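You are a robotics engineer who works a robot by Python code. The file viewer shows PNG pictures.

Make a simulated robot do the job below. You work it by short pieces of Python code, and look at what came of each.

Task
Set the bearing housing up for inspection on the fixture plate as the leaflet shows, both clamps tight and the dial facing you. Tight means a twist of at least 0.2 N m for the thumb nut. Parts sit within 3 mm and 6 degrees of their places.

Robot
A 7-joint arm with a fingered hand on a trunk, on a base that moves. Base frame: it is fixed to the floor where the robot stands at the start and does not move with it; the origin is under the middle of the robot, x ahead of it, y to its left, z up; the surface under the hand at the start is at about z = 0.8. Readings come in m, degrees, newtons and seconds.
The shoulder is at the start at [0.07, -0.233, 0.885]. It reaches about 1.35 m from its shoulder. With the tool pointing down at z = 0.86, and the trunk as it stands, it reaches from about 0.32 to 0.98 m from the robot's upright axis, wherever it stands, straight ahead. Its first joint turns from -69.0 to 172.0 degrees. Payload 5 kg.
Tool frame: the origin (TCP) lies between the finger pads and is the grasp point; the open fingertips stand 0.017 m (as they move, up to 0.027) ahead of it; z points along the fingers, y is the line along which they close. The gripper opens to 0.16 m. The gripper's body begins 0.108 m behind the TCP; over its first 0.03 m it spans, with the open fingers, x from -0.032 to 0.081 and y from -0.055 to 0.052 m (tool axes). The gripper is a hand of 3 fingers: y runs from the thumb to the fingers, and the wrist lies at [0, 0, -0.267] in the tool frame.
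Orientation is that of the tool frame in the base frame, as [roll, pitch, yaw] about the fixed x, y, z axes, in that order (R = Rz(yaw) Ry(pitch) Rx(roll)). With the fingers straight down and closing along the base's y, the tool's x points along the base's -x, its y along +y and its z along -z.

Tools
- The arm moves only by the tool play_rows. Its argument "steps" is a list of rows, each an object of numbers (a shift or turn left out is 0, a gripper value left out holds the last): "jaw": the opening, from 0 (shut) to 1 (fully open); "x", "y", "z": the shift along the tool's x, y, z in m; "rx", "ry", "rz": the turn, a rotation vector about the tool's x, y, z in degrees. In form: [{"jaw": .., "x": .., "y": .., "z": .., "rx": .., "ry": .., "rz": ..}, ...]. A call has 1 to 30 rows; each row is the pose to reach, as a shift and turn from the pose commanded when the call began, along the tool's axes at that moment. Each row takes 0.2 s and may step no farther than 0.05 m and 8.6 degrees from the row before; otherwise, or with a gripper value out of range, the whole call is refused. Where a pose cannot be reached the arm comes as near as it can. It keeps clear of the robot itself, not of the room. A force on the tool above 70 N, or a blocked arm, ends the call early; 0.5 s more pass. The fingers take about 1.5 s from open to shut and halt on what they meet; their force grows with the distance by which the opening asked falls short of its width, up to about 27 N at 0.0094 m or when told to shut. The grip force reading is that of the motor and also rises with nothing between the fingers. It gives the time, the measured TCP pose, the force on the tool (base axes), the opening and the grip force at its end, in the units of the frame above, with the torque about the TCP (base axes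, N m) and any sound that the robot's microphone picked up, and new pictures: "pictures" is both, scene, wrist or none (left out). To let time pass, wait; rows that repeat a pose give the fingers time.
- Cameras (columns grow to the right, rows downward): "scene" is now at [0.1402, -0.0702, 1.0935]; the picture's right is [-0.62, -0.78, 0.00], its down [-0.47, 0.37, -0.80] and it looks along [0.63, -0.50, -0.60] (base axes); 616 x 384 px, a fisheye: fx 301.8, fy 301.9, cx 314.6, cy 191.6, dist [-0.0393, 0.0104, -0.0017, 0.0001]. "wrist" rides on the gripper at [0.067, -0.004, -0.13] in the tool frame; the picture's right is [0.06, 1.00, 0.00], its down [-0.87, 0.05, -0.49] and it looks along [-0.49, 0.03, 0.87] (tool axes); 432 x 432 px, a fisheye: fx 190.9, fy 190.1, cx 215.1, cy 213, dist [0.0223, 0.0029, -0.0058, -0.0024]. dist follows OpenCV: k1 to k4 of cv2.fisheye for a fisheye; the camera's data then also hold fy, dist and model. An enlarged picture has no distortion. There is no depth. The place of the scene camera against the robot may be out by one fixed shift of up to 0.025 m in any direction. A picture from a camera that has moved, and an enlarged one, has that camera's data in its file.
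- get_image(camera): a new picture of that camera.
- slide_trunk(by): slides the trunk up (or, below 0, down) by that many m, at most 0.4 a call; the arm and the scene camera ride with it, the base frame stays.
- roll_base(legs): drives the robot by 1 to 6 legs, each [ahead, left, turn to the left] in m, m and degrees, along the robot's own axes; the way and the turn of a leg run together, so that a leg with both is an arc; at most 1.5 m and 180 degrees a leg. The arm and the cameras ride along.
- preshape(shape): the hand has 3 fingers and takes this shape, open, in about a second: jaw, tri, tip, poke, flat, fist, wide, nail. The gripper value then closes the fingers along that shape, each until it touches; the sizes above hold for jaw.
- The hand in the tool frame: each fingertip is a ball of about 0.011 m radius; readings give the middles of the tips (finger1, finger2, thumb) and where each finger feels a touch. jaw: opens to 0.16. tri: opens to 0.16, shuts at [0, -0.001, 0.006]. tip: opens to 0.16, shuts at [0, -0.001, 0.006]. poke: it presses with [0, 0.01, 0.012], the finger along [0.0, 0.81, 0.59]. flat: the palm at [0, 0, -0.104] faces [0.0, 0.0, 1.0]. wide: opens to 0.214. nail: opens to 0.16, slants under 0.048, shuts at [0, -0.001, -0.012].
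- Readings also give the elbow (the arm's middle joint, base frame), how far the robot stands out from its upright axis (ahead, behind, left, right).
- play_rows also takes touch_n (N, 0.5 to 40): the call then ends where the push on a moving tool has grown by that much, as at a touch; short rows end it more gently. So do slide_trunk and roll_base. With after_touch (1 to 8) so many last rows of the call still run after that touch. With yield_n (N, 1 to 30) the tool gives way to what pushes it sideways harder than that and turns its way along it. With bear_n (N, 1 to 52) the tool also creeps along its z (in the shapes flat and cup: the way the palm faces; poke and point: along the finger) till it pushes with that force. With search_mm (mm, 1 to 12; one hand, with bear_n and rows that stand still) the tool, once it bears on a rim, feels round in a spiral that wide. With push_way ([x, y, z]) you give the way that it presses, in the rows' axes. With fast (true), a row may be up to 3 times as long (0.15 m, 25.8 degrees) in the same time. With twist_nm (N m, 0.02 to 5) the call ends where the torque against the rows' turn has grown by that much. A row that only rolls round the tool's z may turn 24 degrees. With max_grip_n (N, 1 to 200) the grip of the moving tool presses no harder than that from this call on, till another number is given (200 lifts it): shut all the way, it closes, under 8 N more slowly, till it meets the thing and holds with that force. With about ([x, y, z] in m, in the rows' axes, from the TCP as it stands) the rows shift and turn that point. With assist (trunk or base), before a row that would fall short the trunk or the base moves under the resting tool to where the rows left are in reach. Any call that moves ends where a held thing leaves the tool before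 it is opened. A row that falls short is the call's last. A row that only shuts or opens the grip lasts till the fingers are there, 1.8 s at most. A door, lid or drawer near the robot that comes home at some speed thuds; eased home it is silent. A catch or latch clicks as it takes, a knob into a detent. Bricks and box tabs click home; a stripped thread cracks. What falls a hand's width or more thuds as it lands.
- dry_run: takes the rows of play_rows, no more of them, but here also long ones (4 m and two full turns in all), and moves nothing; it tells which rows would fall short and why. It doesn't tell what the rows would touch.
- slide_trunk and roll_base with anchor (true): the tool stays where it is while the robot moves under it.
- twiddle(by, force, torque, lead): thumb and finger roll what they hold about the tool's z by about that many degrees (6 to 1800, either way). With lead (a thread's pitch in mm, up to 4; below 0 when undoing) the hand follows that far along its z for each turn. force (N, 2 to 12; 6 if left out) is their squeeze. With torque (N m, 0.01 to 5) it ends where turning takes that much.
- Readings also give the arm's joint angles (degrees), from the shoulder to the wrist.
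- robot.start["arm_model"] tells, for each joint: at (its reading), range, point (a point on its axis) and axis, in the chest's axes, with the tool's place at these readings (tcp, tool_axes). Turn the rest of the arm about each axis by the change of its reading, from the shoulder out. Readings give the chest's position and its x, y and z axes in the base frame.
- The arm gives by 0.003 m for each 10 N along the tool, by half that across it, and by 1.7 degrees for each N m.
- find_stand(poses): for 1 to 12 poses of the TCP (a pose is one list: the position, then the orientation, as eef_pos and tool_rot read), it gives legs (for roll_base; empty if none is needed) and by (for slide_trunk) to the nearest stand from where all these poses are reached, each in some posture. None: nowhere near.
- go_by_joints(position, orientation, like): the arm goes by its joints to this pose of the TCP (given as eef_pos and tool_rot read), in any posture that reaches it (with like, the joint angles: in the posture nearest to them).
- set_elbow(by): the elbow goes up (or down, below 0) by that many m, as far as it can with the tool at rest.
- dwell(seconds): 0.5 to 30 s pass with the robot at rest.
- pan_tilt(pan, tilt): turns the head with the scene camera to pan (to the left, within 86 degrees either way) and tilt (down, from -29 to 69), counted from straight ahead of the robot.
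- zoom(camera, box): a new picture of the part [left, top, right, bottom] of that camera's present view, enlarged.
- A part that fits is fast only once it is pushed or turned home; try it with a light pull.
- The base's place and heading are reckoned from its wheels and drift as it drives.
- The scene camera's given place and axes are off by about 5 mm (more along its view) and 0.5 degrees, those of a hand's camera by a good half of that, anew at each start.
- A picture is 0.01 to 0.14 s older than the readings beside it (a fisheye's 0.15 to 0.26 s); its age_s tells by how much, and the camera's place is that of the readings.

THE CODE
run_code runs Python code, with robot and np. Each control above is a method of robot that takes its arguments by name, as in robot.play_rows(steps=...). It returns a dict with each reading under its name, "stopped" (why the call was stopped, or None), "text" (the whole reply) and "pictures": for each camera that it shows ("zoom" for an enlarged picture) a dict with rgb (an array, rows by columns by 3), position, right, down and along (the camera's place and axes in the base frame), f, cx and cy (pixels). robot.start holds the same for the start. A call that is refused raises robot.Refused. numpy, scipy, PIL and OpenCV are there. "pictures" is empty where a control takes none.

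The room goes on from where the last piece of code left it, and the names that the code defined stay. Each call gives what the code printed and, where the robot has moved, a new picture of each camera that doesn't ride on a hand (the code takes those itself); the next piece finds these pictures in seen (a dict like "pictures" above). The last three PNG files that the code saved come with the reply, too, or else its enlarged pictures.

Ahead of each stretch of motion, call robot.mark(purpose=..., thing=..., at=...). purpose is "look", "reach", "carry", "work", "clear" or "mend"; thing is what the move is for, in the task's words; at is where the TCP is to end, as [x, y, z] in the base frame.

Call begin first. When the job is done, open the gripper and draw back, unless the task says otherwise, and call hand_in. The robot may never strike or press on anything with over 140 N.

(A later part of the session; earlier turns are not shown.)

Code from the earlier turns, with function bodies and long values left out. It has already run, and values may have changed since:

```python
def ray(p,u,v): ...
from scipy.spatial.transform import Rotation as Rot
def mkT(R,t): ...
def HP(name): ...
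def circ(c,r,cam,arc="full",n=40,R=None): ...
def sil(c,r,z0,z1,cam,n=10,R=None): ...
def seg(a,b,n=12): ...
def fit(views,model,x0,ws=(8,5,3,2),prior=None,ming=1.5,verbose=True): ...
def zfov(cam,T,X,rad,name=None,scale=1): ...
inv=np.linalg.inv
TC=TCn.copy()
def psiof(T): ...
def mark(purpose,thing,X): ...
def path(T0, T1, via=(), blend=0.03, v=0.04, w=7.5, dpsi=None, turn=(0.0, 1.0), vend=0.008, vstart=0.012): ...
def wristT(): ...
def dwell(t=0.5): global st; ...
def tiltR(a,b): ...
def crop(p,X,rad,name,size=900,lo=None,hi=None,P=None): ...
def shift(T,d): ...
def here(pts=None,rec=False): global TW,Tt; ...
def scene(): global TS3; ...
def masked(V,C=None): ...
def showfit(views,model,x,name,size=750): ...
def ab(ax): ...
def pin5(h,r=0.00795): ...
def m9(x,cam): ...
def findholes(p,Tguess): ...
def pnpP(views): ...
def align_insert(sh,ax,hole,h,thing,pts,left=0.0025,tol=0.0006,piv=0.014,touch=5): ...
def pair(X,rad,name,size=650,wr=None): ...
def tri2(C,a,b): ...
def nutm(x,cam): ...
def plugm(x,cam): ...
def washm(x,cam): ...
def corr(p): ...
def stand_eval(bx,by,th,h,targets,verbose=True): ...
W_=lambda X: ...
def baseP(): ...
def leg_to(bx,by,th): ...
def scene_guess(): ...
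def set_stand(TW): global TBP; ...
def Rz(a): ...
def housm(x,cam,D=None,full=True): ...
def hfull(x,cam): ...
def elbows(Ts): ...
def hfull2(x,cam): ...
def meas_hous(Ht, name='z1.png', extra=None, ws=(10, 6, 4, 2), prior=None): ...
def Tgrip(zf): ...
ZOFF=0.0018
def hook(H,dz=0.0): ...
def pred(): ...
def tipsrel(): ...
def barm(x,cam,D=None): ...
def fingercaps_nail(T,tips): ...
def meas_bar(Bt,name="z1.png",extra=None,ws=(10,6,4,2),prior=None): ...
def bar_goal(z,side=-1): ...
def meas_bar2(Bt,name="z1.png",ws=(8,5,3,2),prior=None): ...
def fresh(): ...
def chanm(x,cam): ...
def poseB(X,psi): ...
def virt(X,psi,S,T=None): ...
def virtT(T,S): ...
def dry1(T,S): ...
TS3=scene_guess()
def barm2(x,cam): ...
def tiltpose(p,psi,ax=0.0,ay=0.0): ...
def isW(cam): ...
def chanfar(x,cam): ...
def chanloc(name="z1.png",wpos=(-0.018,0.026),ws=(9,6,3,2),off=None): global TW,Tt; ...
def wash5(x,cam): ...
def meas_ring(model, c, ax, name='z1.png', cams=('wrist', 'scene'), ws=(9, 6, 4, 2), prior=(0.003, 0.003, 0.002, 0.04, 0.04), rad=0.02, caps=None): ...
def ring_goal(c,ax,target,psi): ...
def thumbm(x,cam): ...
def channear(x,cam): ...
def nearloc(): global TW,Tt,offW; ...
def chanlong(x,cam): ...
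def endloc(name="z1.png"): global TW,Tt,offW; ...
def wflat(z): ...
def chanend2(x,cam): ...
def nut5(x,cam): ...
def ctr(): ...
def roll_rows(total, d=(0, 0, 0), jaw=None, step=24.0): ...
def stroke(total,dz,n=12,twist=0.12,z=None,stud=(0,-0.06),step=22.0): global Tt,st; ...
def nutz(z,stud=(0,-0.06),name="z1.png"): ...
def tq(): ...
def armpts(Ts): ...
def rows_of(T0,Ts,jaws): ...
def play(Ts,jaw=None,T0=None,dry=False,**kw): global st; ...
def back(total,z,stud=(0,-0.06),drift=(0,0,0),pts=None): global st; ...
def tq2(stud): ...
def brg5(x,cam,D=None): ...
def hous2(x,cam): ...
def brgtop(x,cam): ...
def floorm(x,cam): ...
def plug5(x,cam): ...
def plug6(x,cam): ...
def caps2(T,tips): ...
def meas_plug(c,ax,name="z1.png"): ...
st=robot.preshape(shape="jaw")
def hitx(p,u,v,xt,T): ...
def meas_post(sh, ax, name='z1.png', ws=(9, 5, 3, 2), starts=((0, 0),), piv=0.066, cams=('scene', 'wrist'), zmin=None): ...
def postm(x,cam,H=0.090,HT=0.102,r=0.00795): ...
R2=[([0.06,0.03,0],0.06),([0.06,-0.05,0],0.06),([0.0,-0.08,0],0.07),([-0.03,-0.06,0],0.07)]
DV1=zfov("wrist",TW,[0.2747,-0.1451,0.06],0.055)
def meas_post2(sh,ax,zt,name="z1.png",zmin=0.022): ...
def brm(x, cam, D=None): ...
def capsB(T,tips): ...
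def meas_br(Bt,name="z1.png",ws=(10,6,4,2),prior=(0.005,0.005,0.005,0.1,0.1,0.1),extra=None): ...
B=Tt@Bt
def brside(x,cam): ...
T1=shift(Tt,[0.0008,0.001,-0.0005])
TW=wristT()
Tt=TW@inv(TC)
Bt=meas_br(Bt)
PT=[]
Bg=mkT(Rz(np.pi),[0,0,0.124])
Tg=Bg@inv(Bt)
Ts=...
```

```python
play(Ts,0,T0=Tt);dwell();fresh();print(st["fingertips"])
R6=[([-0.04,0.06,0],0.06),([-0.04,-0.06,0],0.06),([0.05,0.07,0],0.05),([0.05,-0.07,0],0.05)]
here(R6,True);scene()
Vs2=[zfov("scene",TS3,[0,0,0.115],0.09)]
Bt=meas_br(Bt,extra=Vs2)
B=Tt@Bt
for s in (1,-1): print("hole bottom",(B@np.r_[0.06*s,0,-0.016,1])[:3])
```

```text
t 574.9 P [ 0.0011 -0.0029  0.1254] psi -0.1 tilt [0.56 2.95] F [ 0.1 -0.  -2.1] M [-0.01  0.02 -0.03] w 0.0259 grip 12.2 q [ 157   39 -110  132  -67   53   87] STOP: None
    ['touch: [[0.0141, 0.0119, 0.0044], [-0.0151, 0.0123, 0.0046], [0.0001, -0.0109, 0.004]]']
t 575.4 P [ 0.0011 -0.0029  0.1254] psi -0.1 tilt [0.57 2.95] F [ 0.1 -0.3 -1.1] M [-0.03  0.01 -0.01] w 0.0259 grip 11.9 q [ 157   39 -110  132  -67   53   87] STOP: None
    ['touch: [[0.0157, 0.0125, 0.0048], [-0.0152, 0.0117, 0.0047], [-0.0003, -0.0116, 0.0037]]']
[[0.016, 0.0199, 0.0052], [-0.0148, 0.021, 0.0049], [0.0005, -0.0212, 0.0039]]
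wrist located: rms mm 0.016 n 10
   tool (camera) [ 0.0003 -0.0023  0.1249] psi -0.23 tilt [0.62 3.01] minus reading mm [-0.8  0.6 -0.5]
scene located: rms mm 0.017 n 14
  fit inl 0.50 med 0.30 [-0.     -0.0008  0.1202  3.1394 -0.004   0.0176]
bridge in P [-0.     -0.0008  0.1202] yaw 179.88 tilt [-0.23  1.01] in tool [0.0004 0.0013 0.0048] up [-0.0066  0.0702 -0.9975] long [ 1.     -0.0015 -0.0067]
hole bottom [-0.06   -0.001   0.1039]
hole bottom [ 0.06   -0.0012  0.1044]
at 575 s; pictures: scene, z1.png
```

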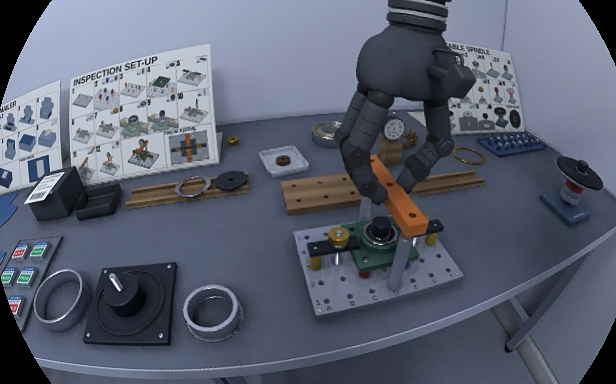

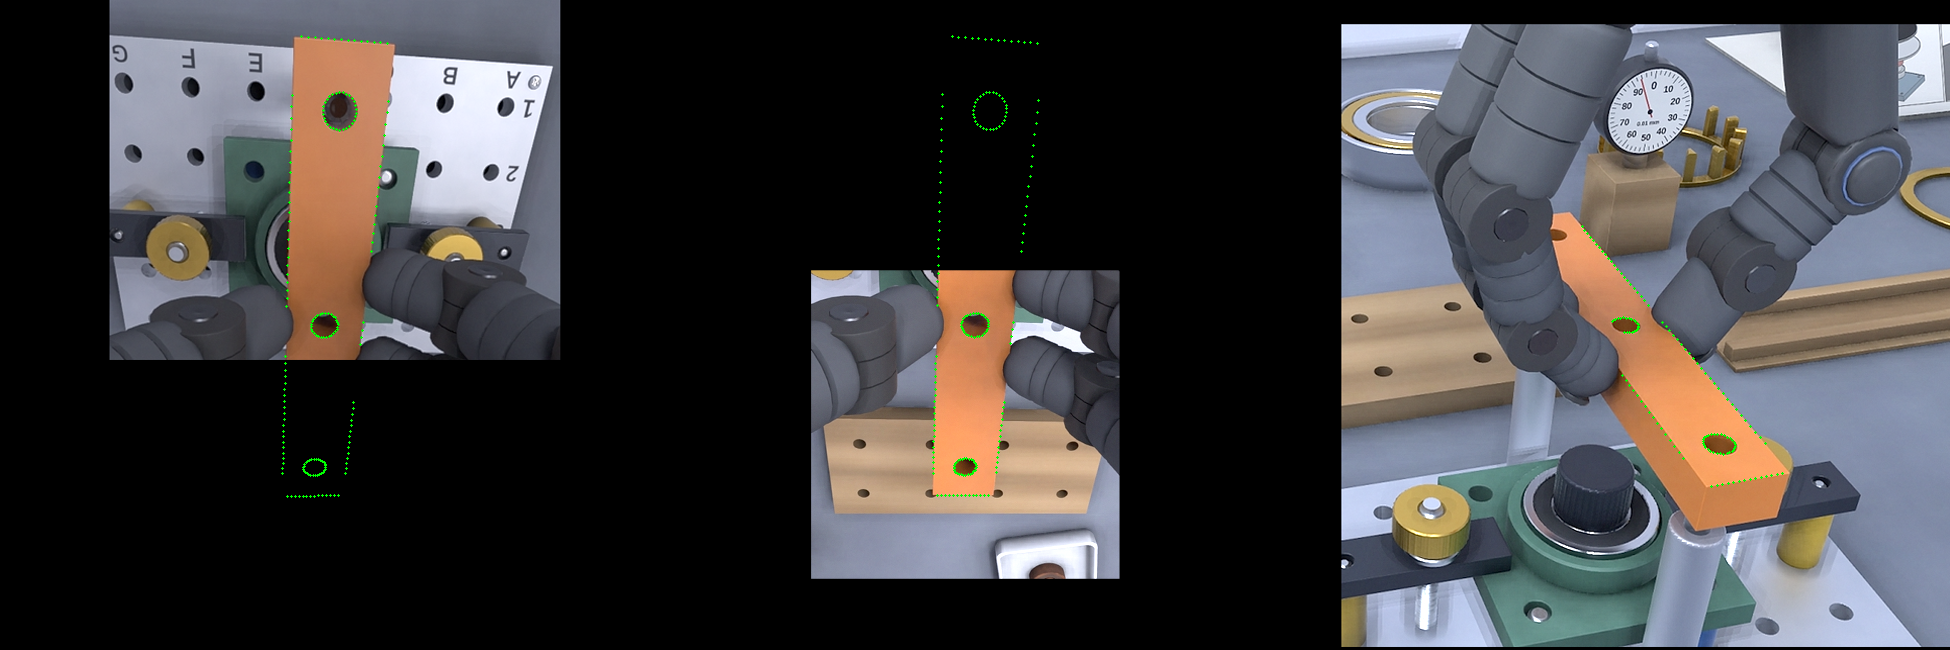

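```python
play([shift(Tt,[0.0001,0.0008,-0.0005])],0,T0=Tt);dwell();fresh();here(R6,True);scene()
Vs2=[zfov("scene",TS3,[0,0,0.115],0.09)]
Bt=meas_br(Bt,extra=Vs2);B=Tt@Bt
for s in (1,-1): print("hole bottom",(B@np.r_[0.06*s,0,-0.016,1])[:3])
q=zfov("wrist",TW,[-0.06,0,0.11],0.014);crop(q,[-0.06,0,0.11],0.012,"z2.png",600);
```

```text
t 576.0 P [ 0.0015 -0.0012  0.1251] psi -0.1 tilt [0.62 3.08] F [-0.2 -0.1 -1.7] M [-0.02 -0.03 -0.03] w 0.0259 grip 12.5 q [ 157   39 -110  132  -67   53   88] STOP: None
    ['touch: [[0.0149, 0.0126, 0.0048], [-0.0153, 0.0114, 0.0048], [0.0004, -0.0122, 0.0043]]']
t 576.5 P [ 0.0015 -0.0012  0.1251] psi -0.1 tilt [0.63 3.1 ] F [-0.2  0.2 -1.3] M [-0.01 -0.02  0.03] w 0.0259 grip 11.3 q [ 157   39 -110  132  -67   53   88] STOP: None
    ['touch: [[0.015, 0.0119, 0.0049], [-0.0151, 0.0113, 0.0058], [-0.0012, -0.0125, 0.0036]]']
wrist located: rms mm 0.034 n 10
   tool (camera) [ 0.0006 -0.0012  0.1243] psi -0.23 tilt [0.63 2.97] minus reading mm [-0.9 -0.  -0.8]
scene located: rms mm 0.089 n 18
  fit inl 0.48 med 0.32 [ 0.0003  0.0003  0.1196  3.1395 -0.004   0.0206]
bridge in P [0.0003 0.0003 0.1196] yaw 179.88 tilt [-0.23  1.18] in tool [0.0004 0.0013 0.0048] up [-0.0067  0.0725 -0.9973] long [ 1.     -0.0016 -0.0068]
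hole bottom [-0.0597  0.0001  0.1034]
hole bottom [ 0.0603 -0.0001  0.1039]
at 577 s; pictures: scene, z1.png, z2.png
```

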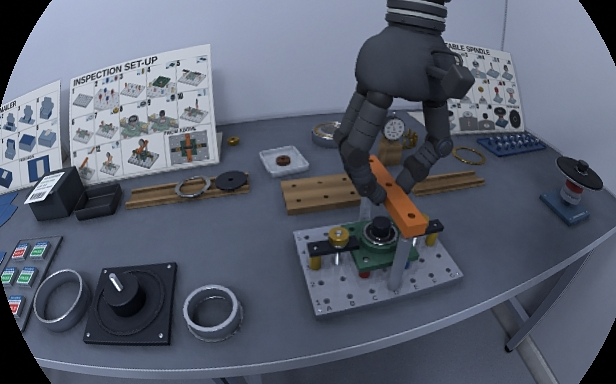

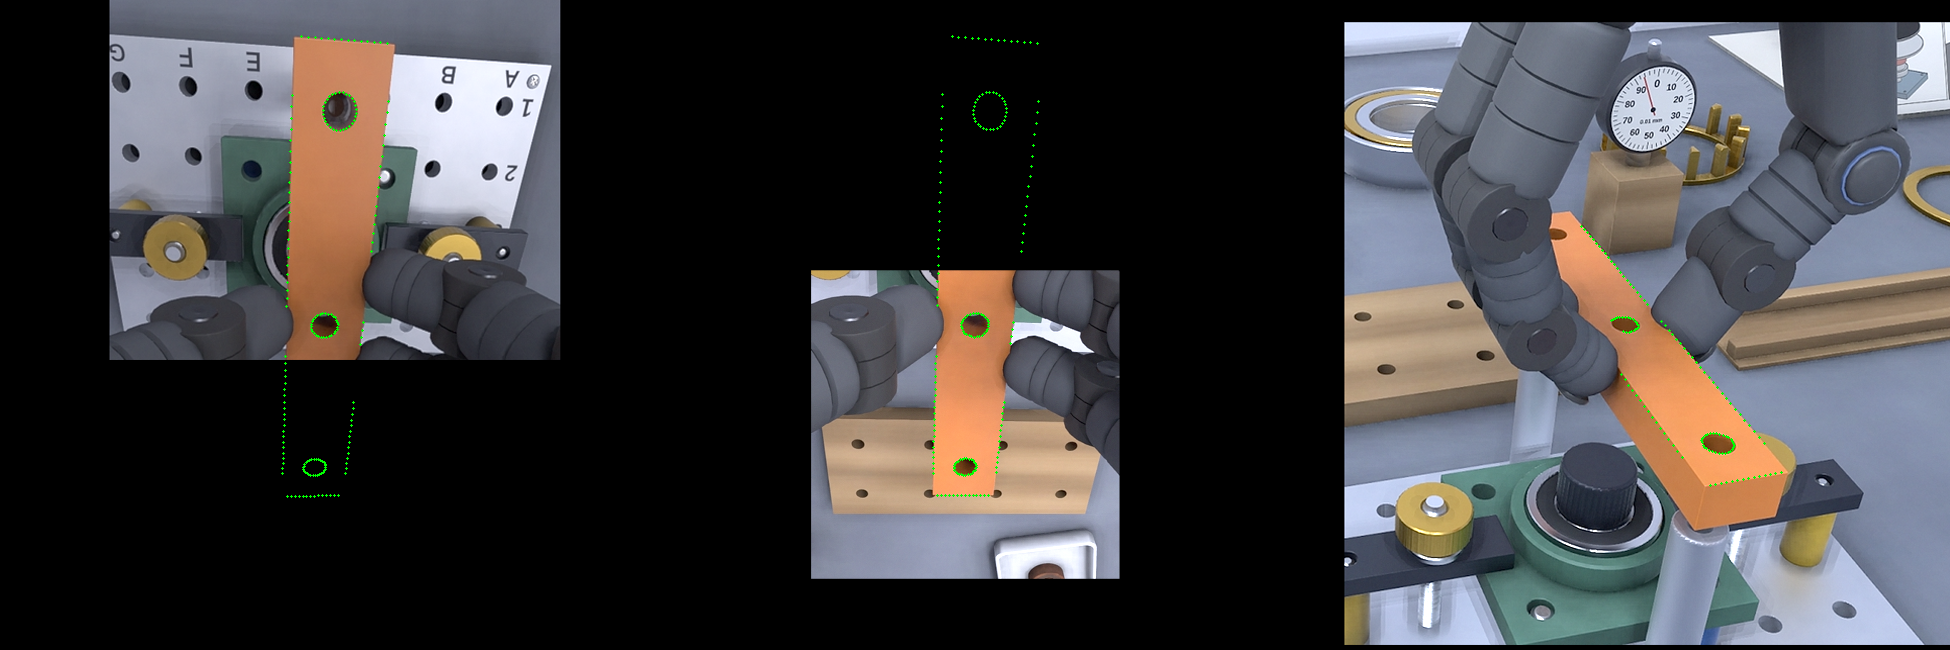

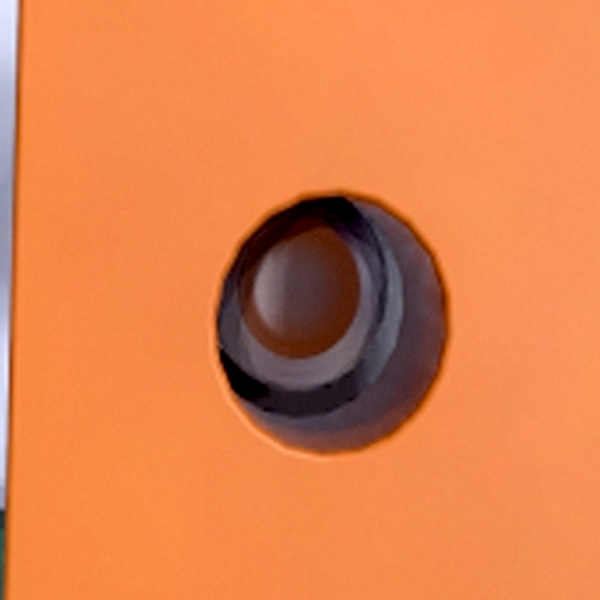

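```python
mark("work","bridge",Tt[:3,3]-[0,0,0.0136])
n=10
play([shift(Tt,[-0.0001,0.0,-0.0145*k/n]) for k in range(1,n+1)],0,T0=Tt,touch_n=5);dwell();fresh();here(R6,True);scene()
Vs2=[zfov("scene",TS3,[0,0,0.11],0.09)]
Bt=meas_br(Bt,extra=Vs2);B=Tt@Bt
for s in (1,-1): print("hole bottom",(B@np.r_[0.06*s,0,-0.016,1])[:3])
```

```text
t 578.9 P [ 0.0026 -0.0011  0.1104] psi -0.1 tilt [0.58 3.07] F [0.3 0.8 0.4] M [-0.   -0.03  0.02] w 0.026 grip 11.6 q [ 156   39 -110  133  -66   52   89] STOP: None
    ['touch: [[0.0147, 0.0115, 0.0051], [-0.0149, 0.0123, 0.0056], [-0.0004, -0.0114, 0.0042]]']
t 579.4 P [ 0.0026 -0.0011  0.1103] psi -0.1 tilt [0.57 3.07] F [-0.2  0.2  0.9] M [ 0.03  0.03 -0.01] w 0.026 grip 12.2 q [ 156   39 -110  133  -66   52   89] STOP: None
    ['touch: [[0.0157, 0.0119, 0.0051], [-0.0148, 0.0115, 0.005], [0.0008, -0.0123, 0.0046]]']
wrist located: rms mm 0.028 n 10
   tool (camera) [ 0.0006 -0.0024  0.1104] psi -0.24 tilt [0.75 3.02] minus reading mm [-2.1 -1.2  0.1]
scene located: rms mm 0.081 n 18
  fit inl 0.55 med 0.19 [ 0.0003 -0.0008  0.106   3.1391 -0.     -0.0032]
bridge in P [ 0.0003 -0.0008  0.106 ] yaw 179.85 tilt [-0.   -0.18] in tool [0.0004 0.0014 0.0045] up [-0.0129  0.0496 -0.9987] long [ 0.9999 -0.0011 -0.0129]
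hole bottom [-0.0597 -0.0006  0.09  ]
hole bottom [ 0.0603 -0.0009  0.09  ]
at 579 s; pictures: scene, z1.png
```

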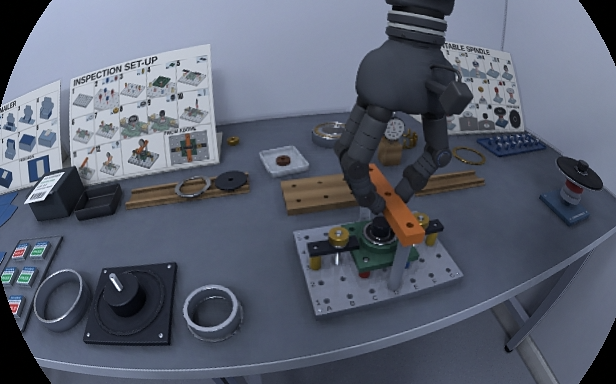

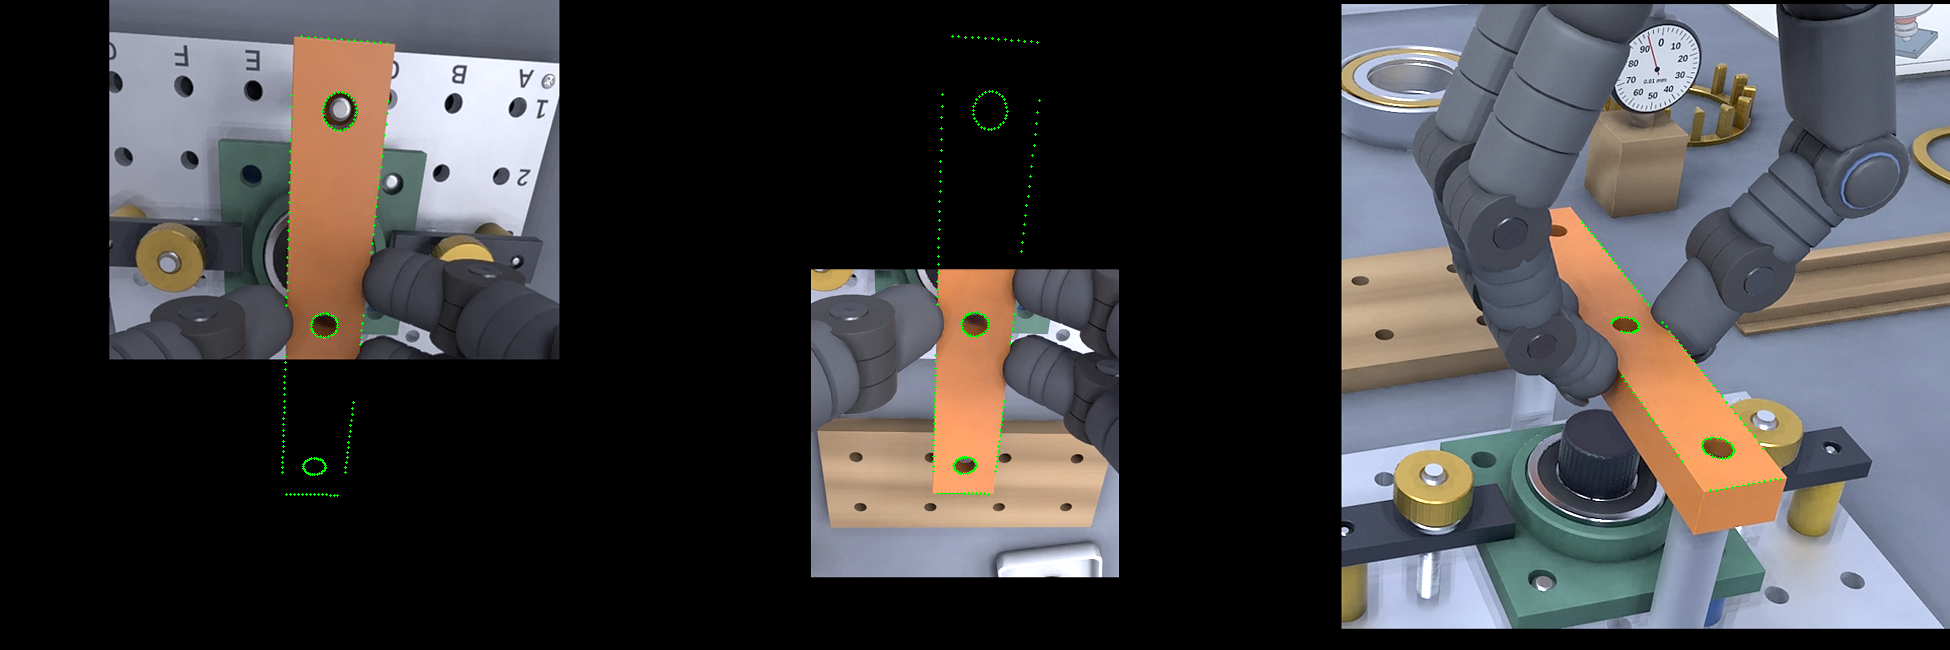

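```python
DD=dict(R=0.028,rf=0.0262,t=0.009,ch=0.002,cap=0.0353,rc=0.004,col=0.0364,rcol=0.007,stem=0.024,rs=0.004,tip=0.044,rp=0.002)
def dialR(x): return tiltR(x[4],x[5])@Rz(x[3])
RX=np.array([[0,0,-1.],[0,1,0],[1,0,0]])   # local z -> -X (face normal)
def dialm(x,cam,D=None,low=False):
    # x: centre of the case, yaw, two tilts; the face looks along -x
    D=D or DD;R=dialR(x);c=np.array(x[:3]);Rf=R@RX;n=Rf[:,2];u=R[:,2];front=(cam-c)@n>D["t"];back=(cam-c)@n<-D["t"];L=[]
    L.append(circ(c+n*D["t"],D["rf"],cam,"full" if (front or D.get("f")) else "near",n=90,R=Rf))
    L.append(circ(c-n*(D["t"]-D.get("cb",0.001)),D["R"],cam,"near",n=90,R=Rf))
    L.append(sil(c,D["R"],-D["t"]+0.002,D["t"]-0.003,cam,n=8,R=Rf))
    L.append(sil(c,D["rc"],D["R"]+0.002,D["cap"]-0.0015,cam,n=5,R=R));L.append(circ(c+u*(D["cap"]-0.001),D["rc"],cam,"far",n=30,R=R))
    if low:
        L.append(sil(c,D["rs"],-D["col"]-D["stem"]+0.001,-D["col"]-0.002,cam,n=14,R=R));L.append(sil(c,D["rp"],-D["col"]-D["tip"]+0.002,-D["col"]-D["stem"]-0.002,cam,n=12,R=R))
    return L
DC=np.array([0.2747,-0.1451,0.0704])
Vd=[DV1,zfov("scene",TS3,DC,0.045)]
masked(Vd[1:],capsB(Tt,st["fingertips"]));m0=Vd[1]["mask"];Vd[1]["mask"]=lambda P,uv:m0(P,uv)&(P[:,1]<-0.135)
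m=lambda y,cam:dialm(np.r_[y[:4],0,0],cam,dict(DD,R=y[4],rf=y[5],t=y[6],cap=y[7],rc=y[8]))
y=fit(Vd,m,np.r_[DC,0,0.028,0.0255,0.009,0.0353,0.004],ws=(12,8,5,3,2),prior=(0.003,0.003,0.003,0.1,0.002,0.002,0.002,0.002,0.001));showfit(Vd,m,y,"z1.png",750);print(np.degrees(y[3]))
```

```text
fit inl 0.68 med 0.18 [ 0.2748 -0.145   0.0702 -0.0014  0.0267  0.0245  0.009   0.0368  0.0031]
-0.07837351335017585
at 579 s; pictures: z1.png
```

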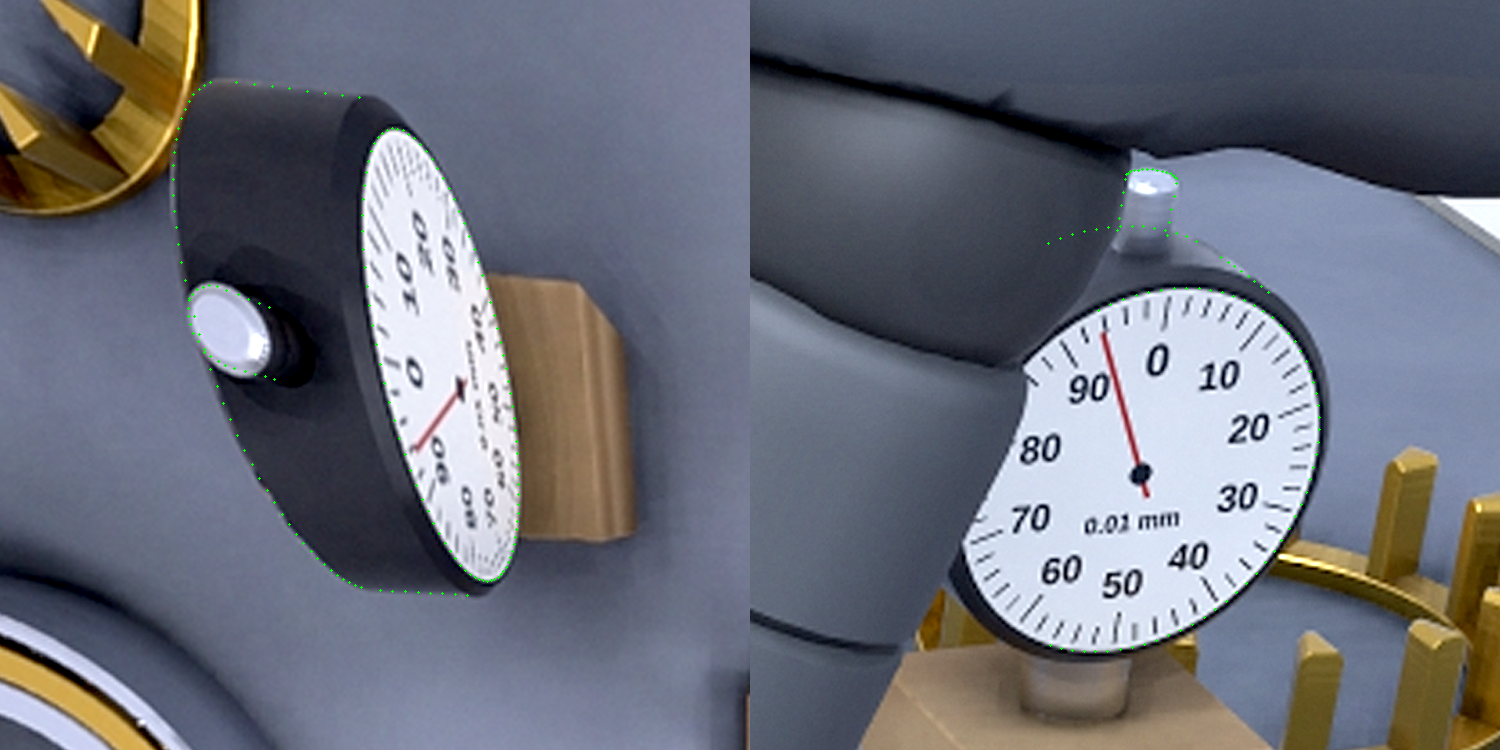

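```python
DD.update(R=0.0268,rf=0.0245,t=0.009,cap=0.0368,rc=0.0031,col=0.0362)
DC=np.array([0.2748,-0.145,0.0702])
DAX=np.array([-0.008,0.051,-1]);DAX/=np.linalg.norm(DAX)
Tg=ring_goal(np.array([0.0003,0.001,0.007]),DAX,DC+[0,0,0.005],90);print(Tg[:3,3],np.degrees(Tg[:2,2]))
T1=shift(Tt,[0,0.0005,0.004])
Ts=path(T1,Tg,via=[[T1[0,3],T1[1,3],0.15],[Tg[0,3],Tg[1,3],0.15]],blend=0.02,v=0.03,w=7.5,turn=(0.1,0.75),vstart=0.008,vend=0.003)
for T in Ts: print(T[:3,3].round(3),round(psiof(T)),end=" ")
play([Tt,T1]+Ts,0.22,T0=Tt,dry=True)
mark("clear","bridge",Tt[:3,3]+[0,0,0.04])
play([Tt,T1]+Ts[:2],[0.2,0.22,0.22,0.22],T0=Tt)
mark("reach","dial",Tg[:3,3])
play(Ts[2:],0.21,T0=Ts[1]);dwell();fresh();print(st["fingertips"])
here(R2,True);scene()
print("err mm",((Tt[:3,3]-Tg[:3,3])*1000).round(1))
V,C=pair(DC,0.05,"z1.png")
```

```text
[ 0.2762 -0.1448  0.0821] [-2.9182  0.4578]
[ 0.001 -0.002  0.129] 0 [ 0.011 -0.007  0.149] 0 [ 0.036 -0.02   0.15 ] 7 [ 0.057 -0.031  0.15 ] 14 [ 0.075 -0.041  0.15 ] 22 [ 0.092 -0.05   0.15 ] 29 [ 0.109 -0.058  0.15 ] 37 [ 0.125 -0.066  0.15 ] 44 [ 0.14  -0.074  0.15 ] 52 [ 0.157 -0.083  0.15 ] 59 [ 0.173 -0.091  0.15 ] 67 [ 0.191 -0.101  0.15 ] 74 [ 0.212 -0.111  0.15 ] 81 [ 0.236 -0.124  0.15 ] 89 [ 0.263 -0.138  0.15 ] 90 [ 0.276 -0.145  0.128] 90 [ 0.276 -0.145  0.104] 90 [ 0.276 -0.145  0.089] 90 [ 0.276 -0.145  0.082] 90 21 every row is in reach
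fingertips at the last pose, as now bent (base frame): [[0.639, -0.247, 0.89], [0.656, -0.222, 0.89], [0.682, -0.259, 0.89]]
t 581.1 P [ 0.0124 -0.0064  0.1491] psi -0.2 tilt [0.54 3.2 ] F [-0.6 -0.2 -0.1] M [-0.   -0.03  0.  ] w 0.0359 grip 0.0 q [ 159   38 -111  129  -69   55   83] STOP: None
t 584.9 P [ 0.2761 -0.1417  0.083 ] psi 90.1 tilt [-2.81  0.44] F [ 0.8 -0.1  0.4] M [ 0.01 -0.04  0.04] w 0.0351 grip 0.1 q [ 148   25 -138   98  -69   50  -41] STOP: None
t 585.4 P [ 0.2762 -0.1417  0.0829] psi 90.1 tilt [-2.82  0.48] F [ 0.1 -0.1 -0.1] M [ 0.01 -0.    0.01] w 0.0351 grip 0.1 q [ 148   25 -138   98  -69   50  -41] STOP: None
[[0.0147, 0.0282, 0.0052], [-0.0145, 0.0267, 0.0059], [-0.0003, -0.0293, 0.0047]]
wrist located: rms mm 0.048 n 10
   tool (camera) [ 0.2768 -0.1426  0.082 ] psi 90.09 tilt [-2.86  0.55] minus reading mm [ 0.7 -0.9 -0.9]
scene located: rms mm 0.046 n 19
err mm [ 0.7  2.2 -0.1]
at 585 s; pictures: scene, z1.png
```

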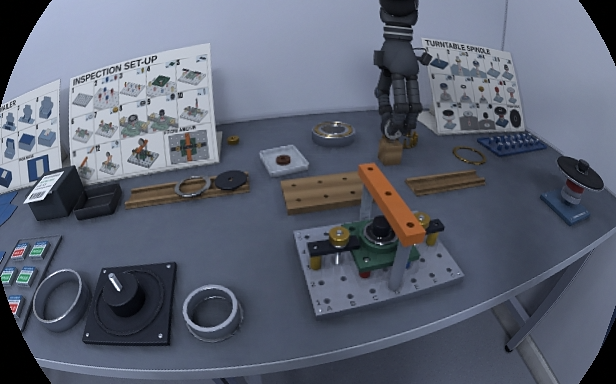

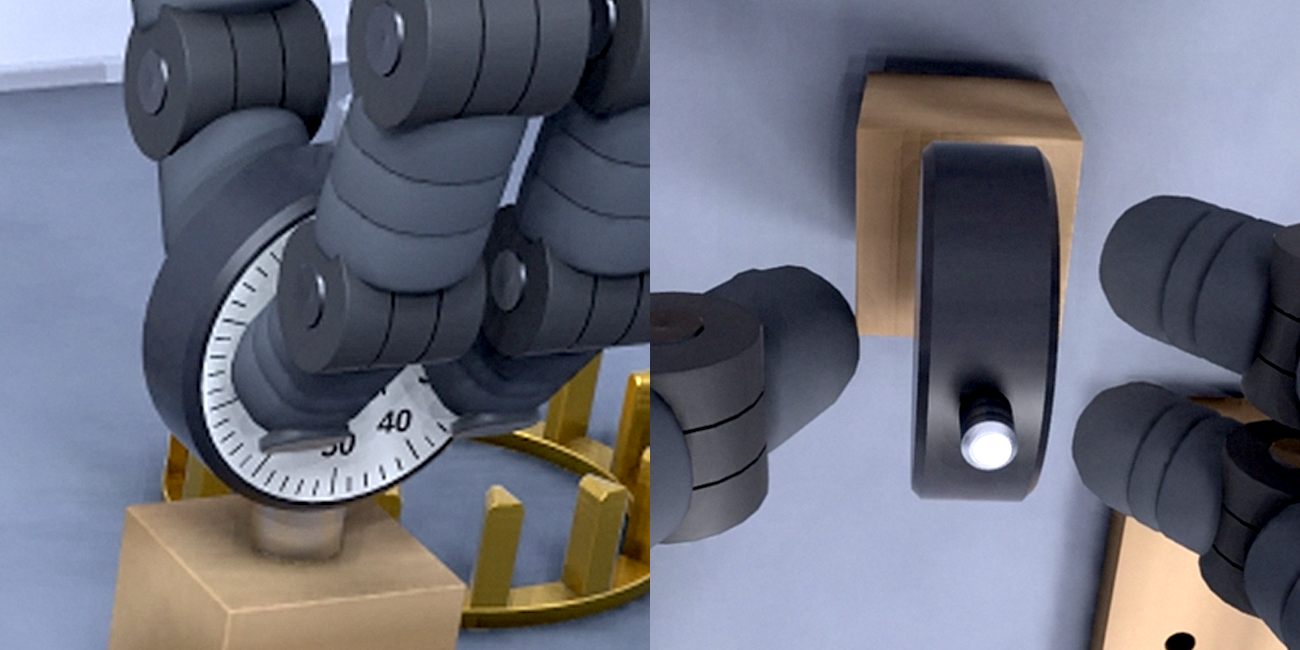

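```python
T1=shift(Tt,[-0.0006,-0.0019,0])
play([T1,T1],[0.19,0],T0=Tt,max_grip_n=10);dwell();fresh();print(st["fingertips"]);here(R2,True);scene()
def brfull(x,cam):
    L=brm(np.r_[x[:4],0,0],cam);R=Rz(x[3]);c=np.array(x[:3]);W_=lambda v:c+R@np.array(v,float)
    return L+[seg(W_([-0.075,-0.012,-0.016]),W_([0.075,-0.012,-0.016]),n=40),seg(W_([0.075,-0.012,-0.016]),W_([0.075,0.012,-0.016]),n=14)]
Vb=[zfov("scene",TS3,[0,0,0.106],0.075)]
xb=fit(Vb,brfull,np.r_[0,0,0.106,np.pi],ws=(5,3,2),prior=(0.002,0.002,0.0001,0.02));showfit(Vb,brfull,xb,"z2.png",800)
def meas_dial(Dt,name="z1.png",ws=(8,5,3,2),low=False,prior=(0.003,0.003,0.003,0.05,0.08,0.08),zmin=-1):
    D_=Tt@Dt;a_=ab(D_[:3,2]);yaw=Rot.from_matrix(tiltR(*a_).T@D_[:3,:3]).as_rotvec()[2];c=D_[:3,3]
    V=masked([zfov("wrist",TW,c,0.045),zfov("scene",TS3,c-[0,0,0.025*low],0.045+0.025*low)],capsB(Tt,st["fingertips"]))
    def mw(x,cam):
        if np.linalg.norm(cam-TW[:3,3])>0.01: return dialm(x,cam,low=low)
        R=dialR(x);c=np.array(x[:3]);Rf=R@RX;n=Rf[:,2];u=R[:,2]
        return [circ(c+n*DD["t"],0.025,cam,"near",n=90,R=Rf),circ(c-n*DD["t"],0.0258,cam,"near",n=90,R=Rf),sil(c,DD["R"],-0.007,0.006,cam,n=10,R=Rf),sil(c,DD["rc"],DD["R"]+0.002,DD["cap"]-0.0015,cam,n=5,R=R),circ(c+u*(DD["cap"]-0.001),DD["rc"],cam,"far",n=30,R=R)]
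    m0=V[1]["mask"];V[1]["mask"]=lambda P,uv:m0(P,uv)&(P[:,2]>zmin)
    x=fit(V,mw,np.r_[c,yaw,a_],ws=ws,prior=prior);showfit(V,mw,x,name,750)
    D_=mkT(dialR(x),x[:3]);Dt=inv(Tt)@D_
    print("dial in P",x[:3],"yaw %.2f"%np.degrees(x[3]),"tilt",np.degrees(x[4:6]).round(2),"in tool",Dt[:3,3],"up",Dt[:3,2]);return Dt,V,x
Dt,V,x=meas_dial(inv(Tt)@mkT(np.eye(3),DC))
```

```text
t 587.1 P [ 0.2756 -0.1441  0.0826] psi 90.1 tilt [-2.88  0.54] F [-1.  -0.8  0.2] M [-0.01 -0.02  0.01] w 0.0158 grip 9.7 q [ 148   25 -138   98  -69   50  -41] STOP: None
    ['touch: [[0.0157, 0.0084, 0.0056], [-0.015, 0.009, 0.0064], [0.0003, -0.0091, 0.0049]]']
t 587.6 P [ 0.2755 -0.144   0.0826] psi 90.1 tilt [-2.86  0.54] F [-0.1  0.2  0.2] M [-0.01  0.03  0.01] w 0.0157 grip 9.7 q [ 148   25 -138   98  -69   50  -41] STOP: None
    ['touch: [[0.0145, 0.0082, 0.006], [-0.015, 0.0095, 0.0057], [0.0013, -0.0091, 0.0047]]']
[[0.0152, 0.016, 0.0064], [-0.0157, 0.0176, 0.0057], [0.0005, -0.0178, 0.0043]]
wrist located: rms mm 0.018 n 10
   tool (camera) [ 0.2774 -0.1446  0.0818] psi 90.09 tilt [-2.85  0.55] minus reading mm [ 1.8 -0.6 -0.8]
scene located: rms mm 0.052 n 20
  fit inl 0.96 med 0.16 [ 0.0009 -0.0007  0.1056  3.1381]
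  fit inl 0.61 med 0.25 [ 0.2756 -0.1451  0.0699  0.0226  0.0202  0.0068]
dial in P [ 0.2756 -0.1451  0.0699] yaw 1.30 tilt [1.16 0.39] in tool [0.0006 0.0012 0.0119] up [-0.0165  0.0295 -0.9994]
at 588 s; pictures: scene, z2.png, z1.png
```

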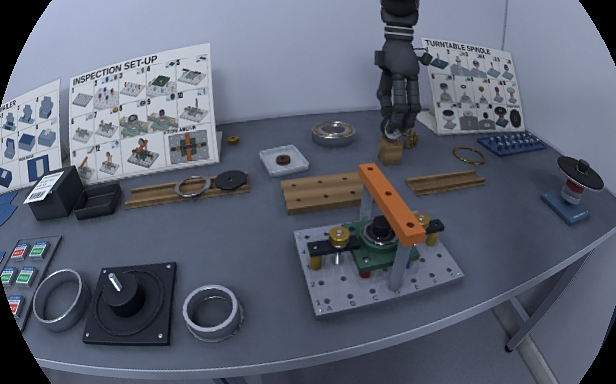

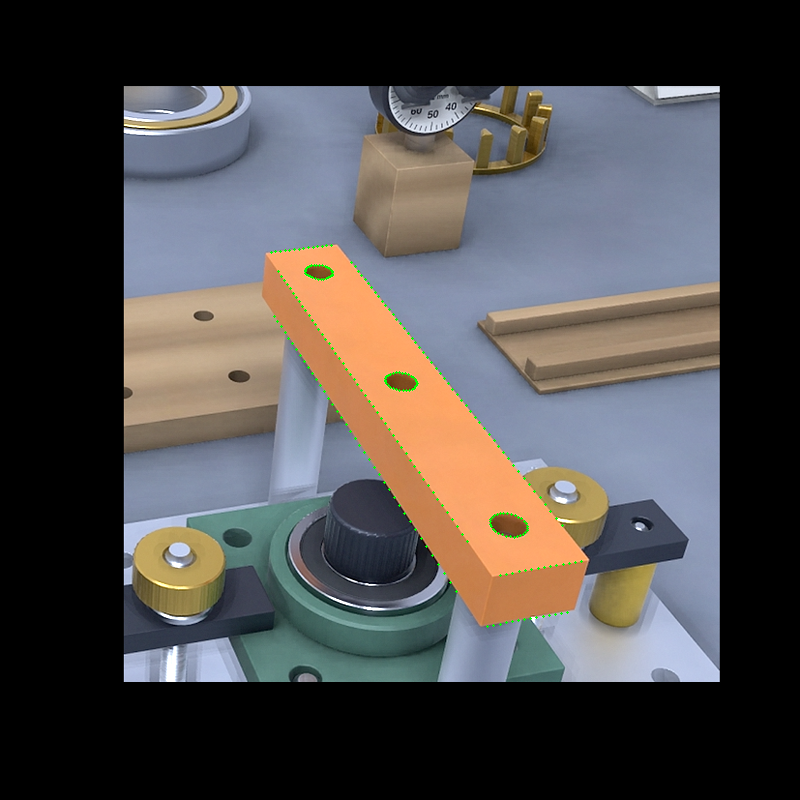

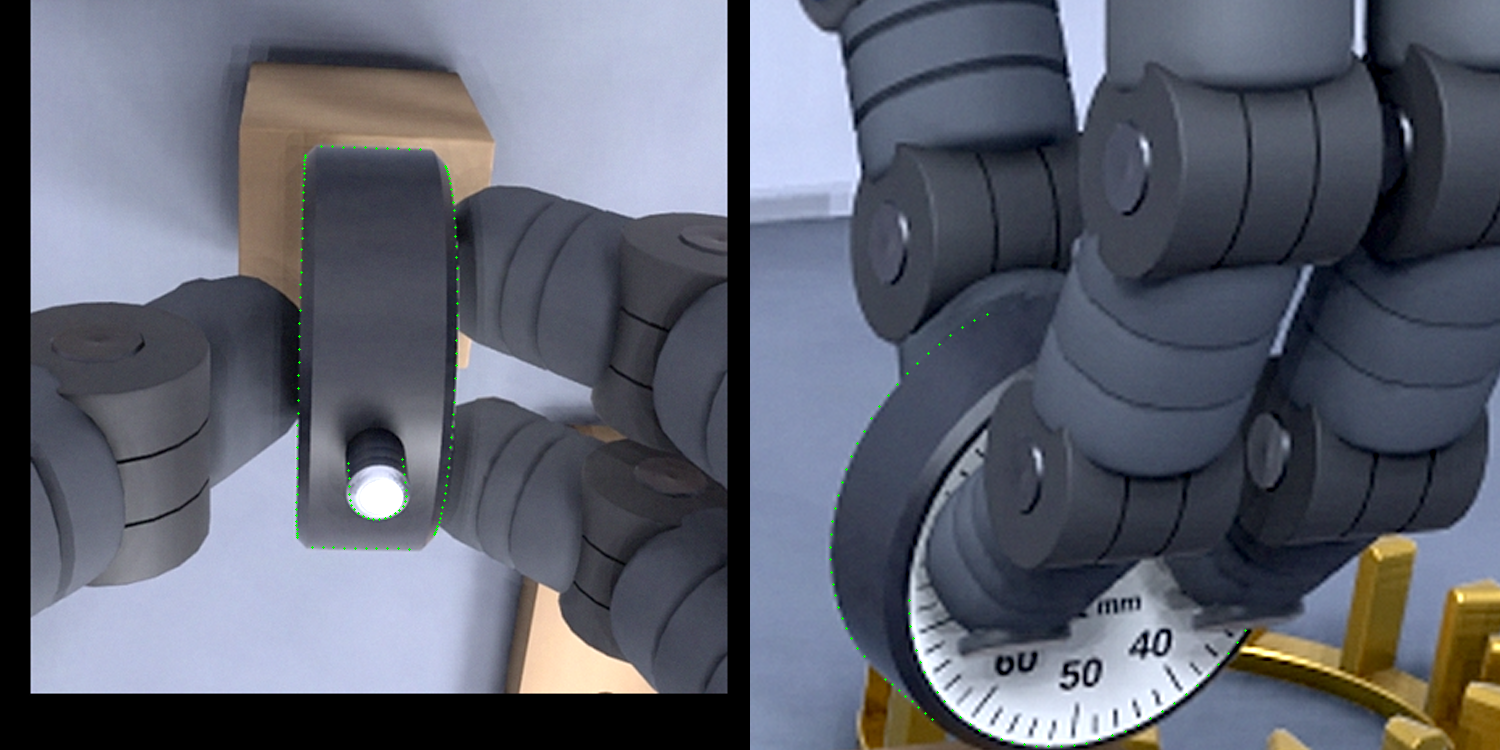

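```python
mark("carry","dial",[0.002,-0.0005,0.154])
Ts=[shift(Tt,[-0.0004,0,z]) for z in [0.001,0.003,0.007,0.012,0.018,0.025,0.034,0.045,0.058,0.07]]
play(Ts,0,T0=Tt);dwell();fresh();print(st["fingertips"]);here(R2,True);scene()
Dt,V,x=meas_dial(Dt)
q=zfov("scene",TS3,x[:3]-[0,0,0.06],0.065);Cq=crop(q,x[:3]-[0,0,0.06],0.065,"z2.png",900)
```

```text
t 590.0 P [ 0.2772 -0.1427  0.1524] psi 90.2 tilt [-2.88  0.2 ] F [ 1.  -0.  -0.9] M [ 0.01 -0.    0.01] w 0.0154 grip 10.3 q [ 152   21 -141   92  -73   57  -48] STOP: None
    ['touch: [[0.0156, 0.0091, 0.0062], [-0.0146, 0.0098, 0.0059], [-0.0001, -0.0087, 0.0049]]']
t 590.5 P [ 0.2771 -0.1428  0.152 ] psi 90.2 tilt [-2.91  0.16] F [ 0.2  0.  -1.5] M [-0.02 -0.02 -0.04] w 0.0154 grip 9.8 q [ 152   21 -141   92  -73   57  -48] STOP: None
    ['touch: [[0.0154, 0.0081, 0.006], [-0.0147, 0.0087, 0.0063], [0.0002, -0.0088, 0.0042]]']
[[0.0152, 0.016, 0.0064], [-0.0157, 0.0176, 0.0057], [0.0005, -0.0178, 0.0043]]
wrist located: rms mm 0.063 n 8
   tool (camera) [ 0.2772 -0.1436  0.1528] psi 90.13 tilt [-2.89 -0.06] minus reading mm [ 0.1 -0.8  0.8]
scene located: rms mm 0.043 n 19
  fit inl 0.51 med 0.21 [ 0.2756 -0.1452  0.1405  0.0196  0.0156  0.0557]
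dial in P [ 0.2756 -0.1452  0.1405] yaw 1.12 tilt [0.89 3.19] in tool [0.0016 0.0011 0.0124] up [-0.0546  0.0346 -0.9979]
at 591 s; pictures: scene, z1.png, z2.png
```

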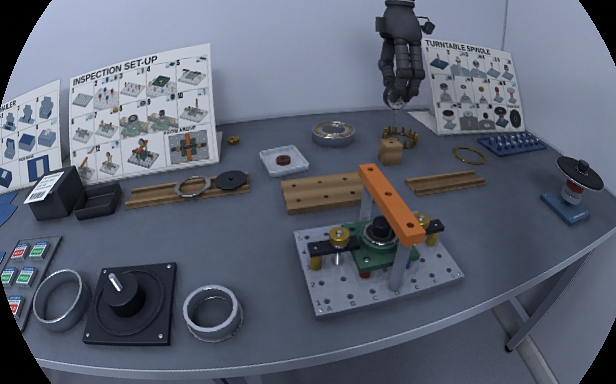

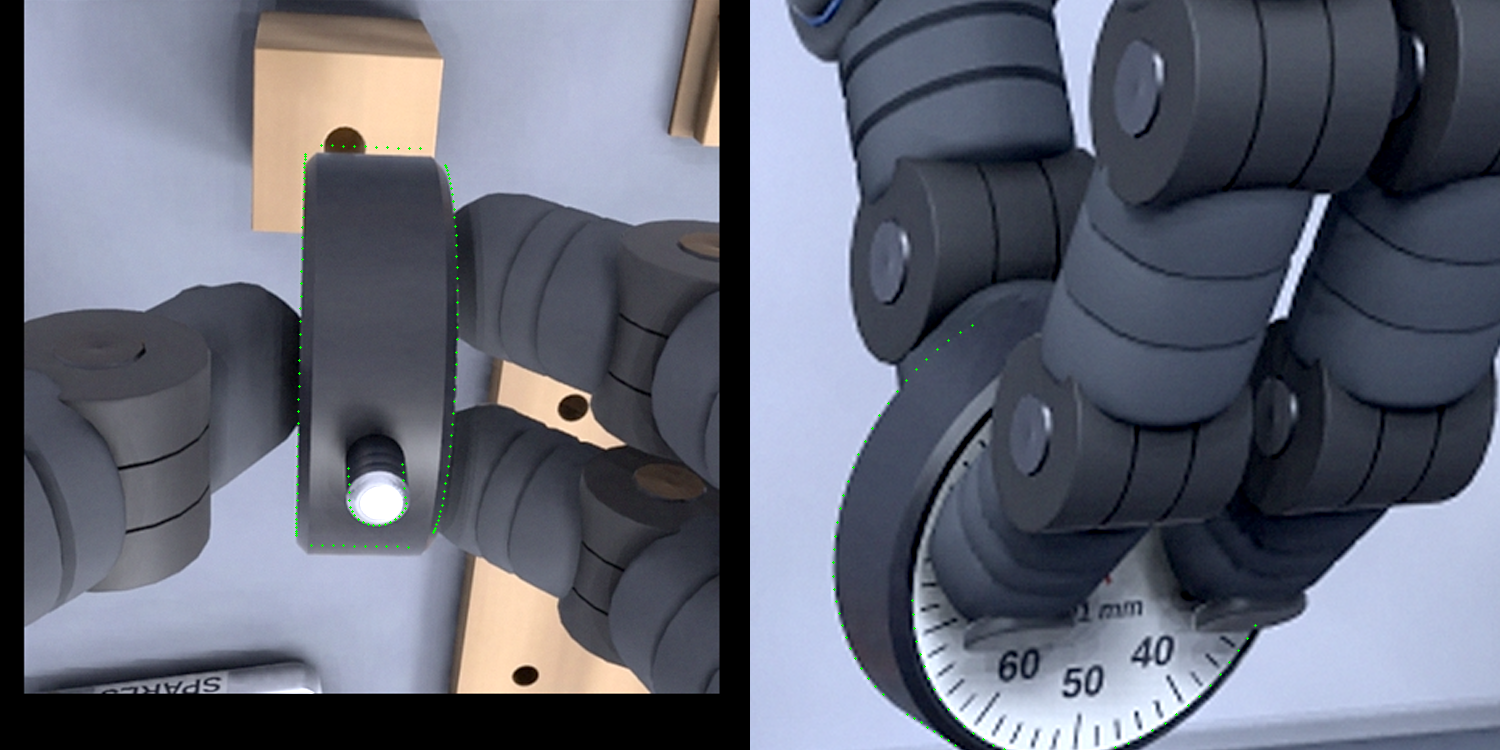

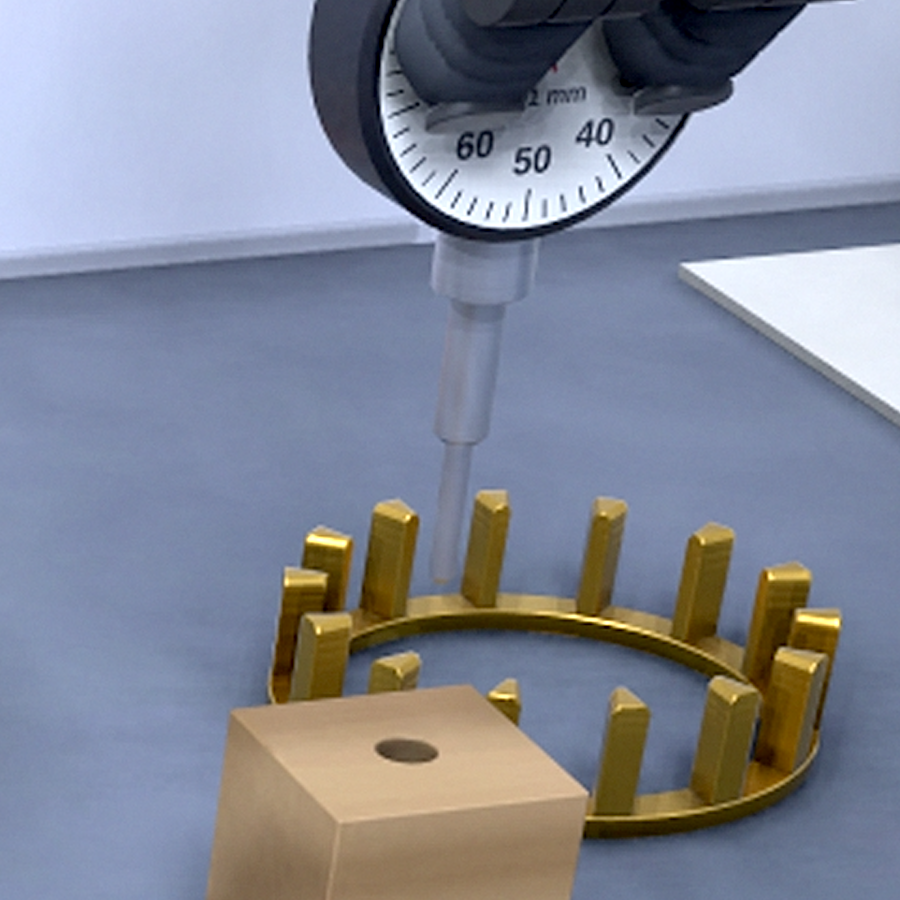

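```python
def hitX(p,u,v,X):
    d=ray(p,u,v);return p["position"]+d*(X-p["position"][0])/d[0]
print(hitX(Cq,483,292,0.2752),hitX(Cq,462,436,0.275),hitX(Cq,440,582,0.2748))
DD.update(stem=0.022,tip=0.044,rs=0.004,rp=0.002)
Dt0=inv(Tt)@mkT(np.eye(3),[0,0,0]);Dt0=Dt.copy()
xg=np.array([0.2756,-0.1442,0.141,0.02,0.016,0.015]);Dt0=inv(Tt)@mkT(dialR(xg),xg[:3])
Dt,V,x=meas_dial(Dt0,low=True)
print("tip",(Tt@Dt@np.r_[0,0,-DD["col"]-DD["tip"],1])[:3])
```

```text
[ 0.2752 -0.1461  0.1039] [ 0.275  -0.1463  0.0828] [ 0.2748 -0.1463  0.0606]
  fit inl 0.50 med 0.38 [ 0.2753 -0.1443  0.1411  0.0241  0.0219  0.017 ]
dial in P [ 0.2753 -0.1443  0.1411] yaw 1.38 tilt [1.25 0.97] in tool [0.0007 0.0013 0.0118] up [-0.0159  0.0285 -0.9995]
tip [ 0.2736 -0.1457  0.061 ]
at 591 s; pictures: z1.png
```

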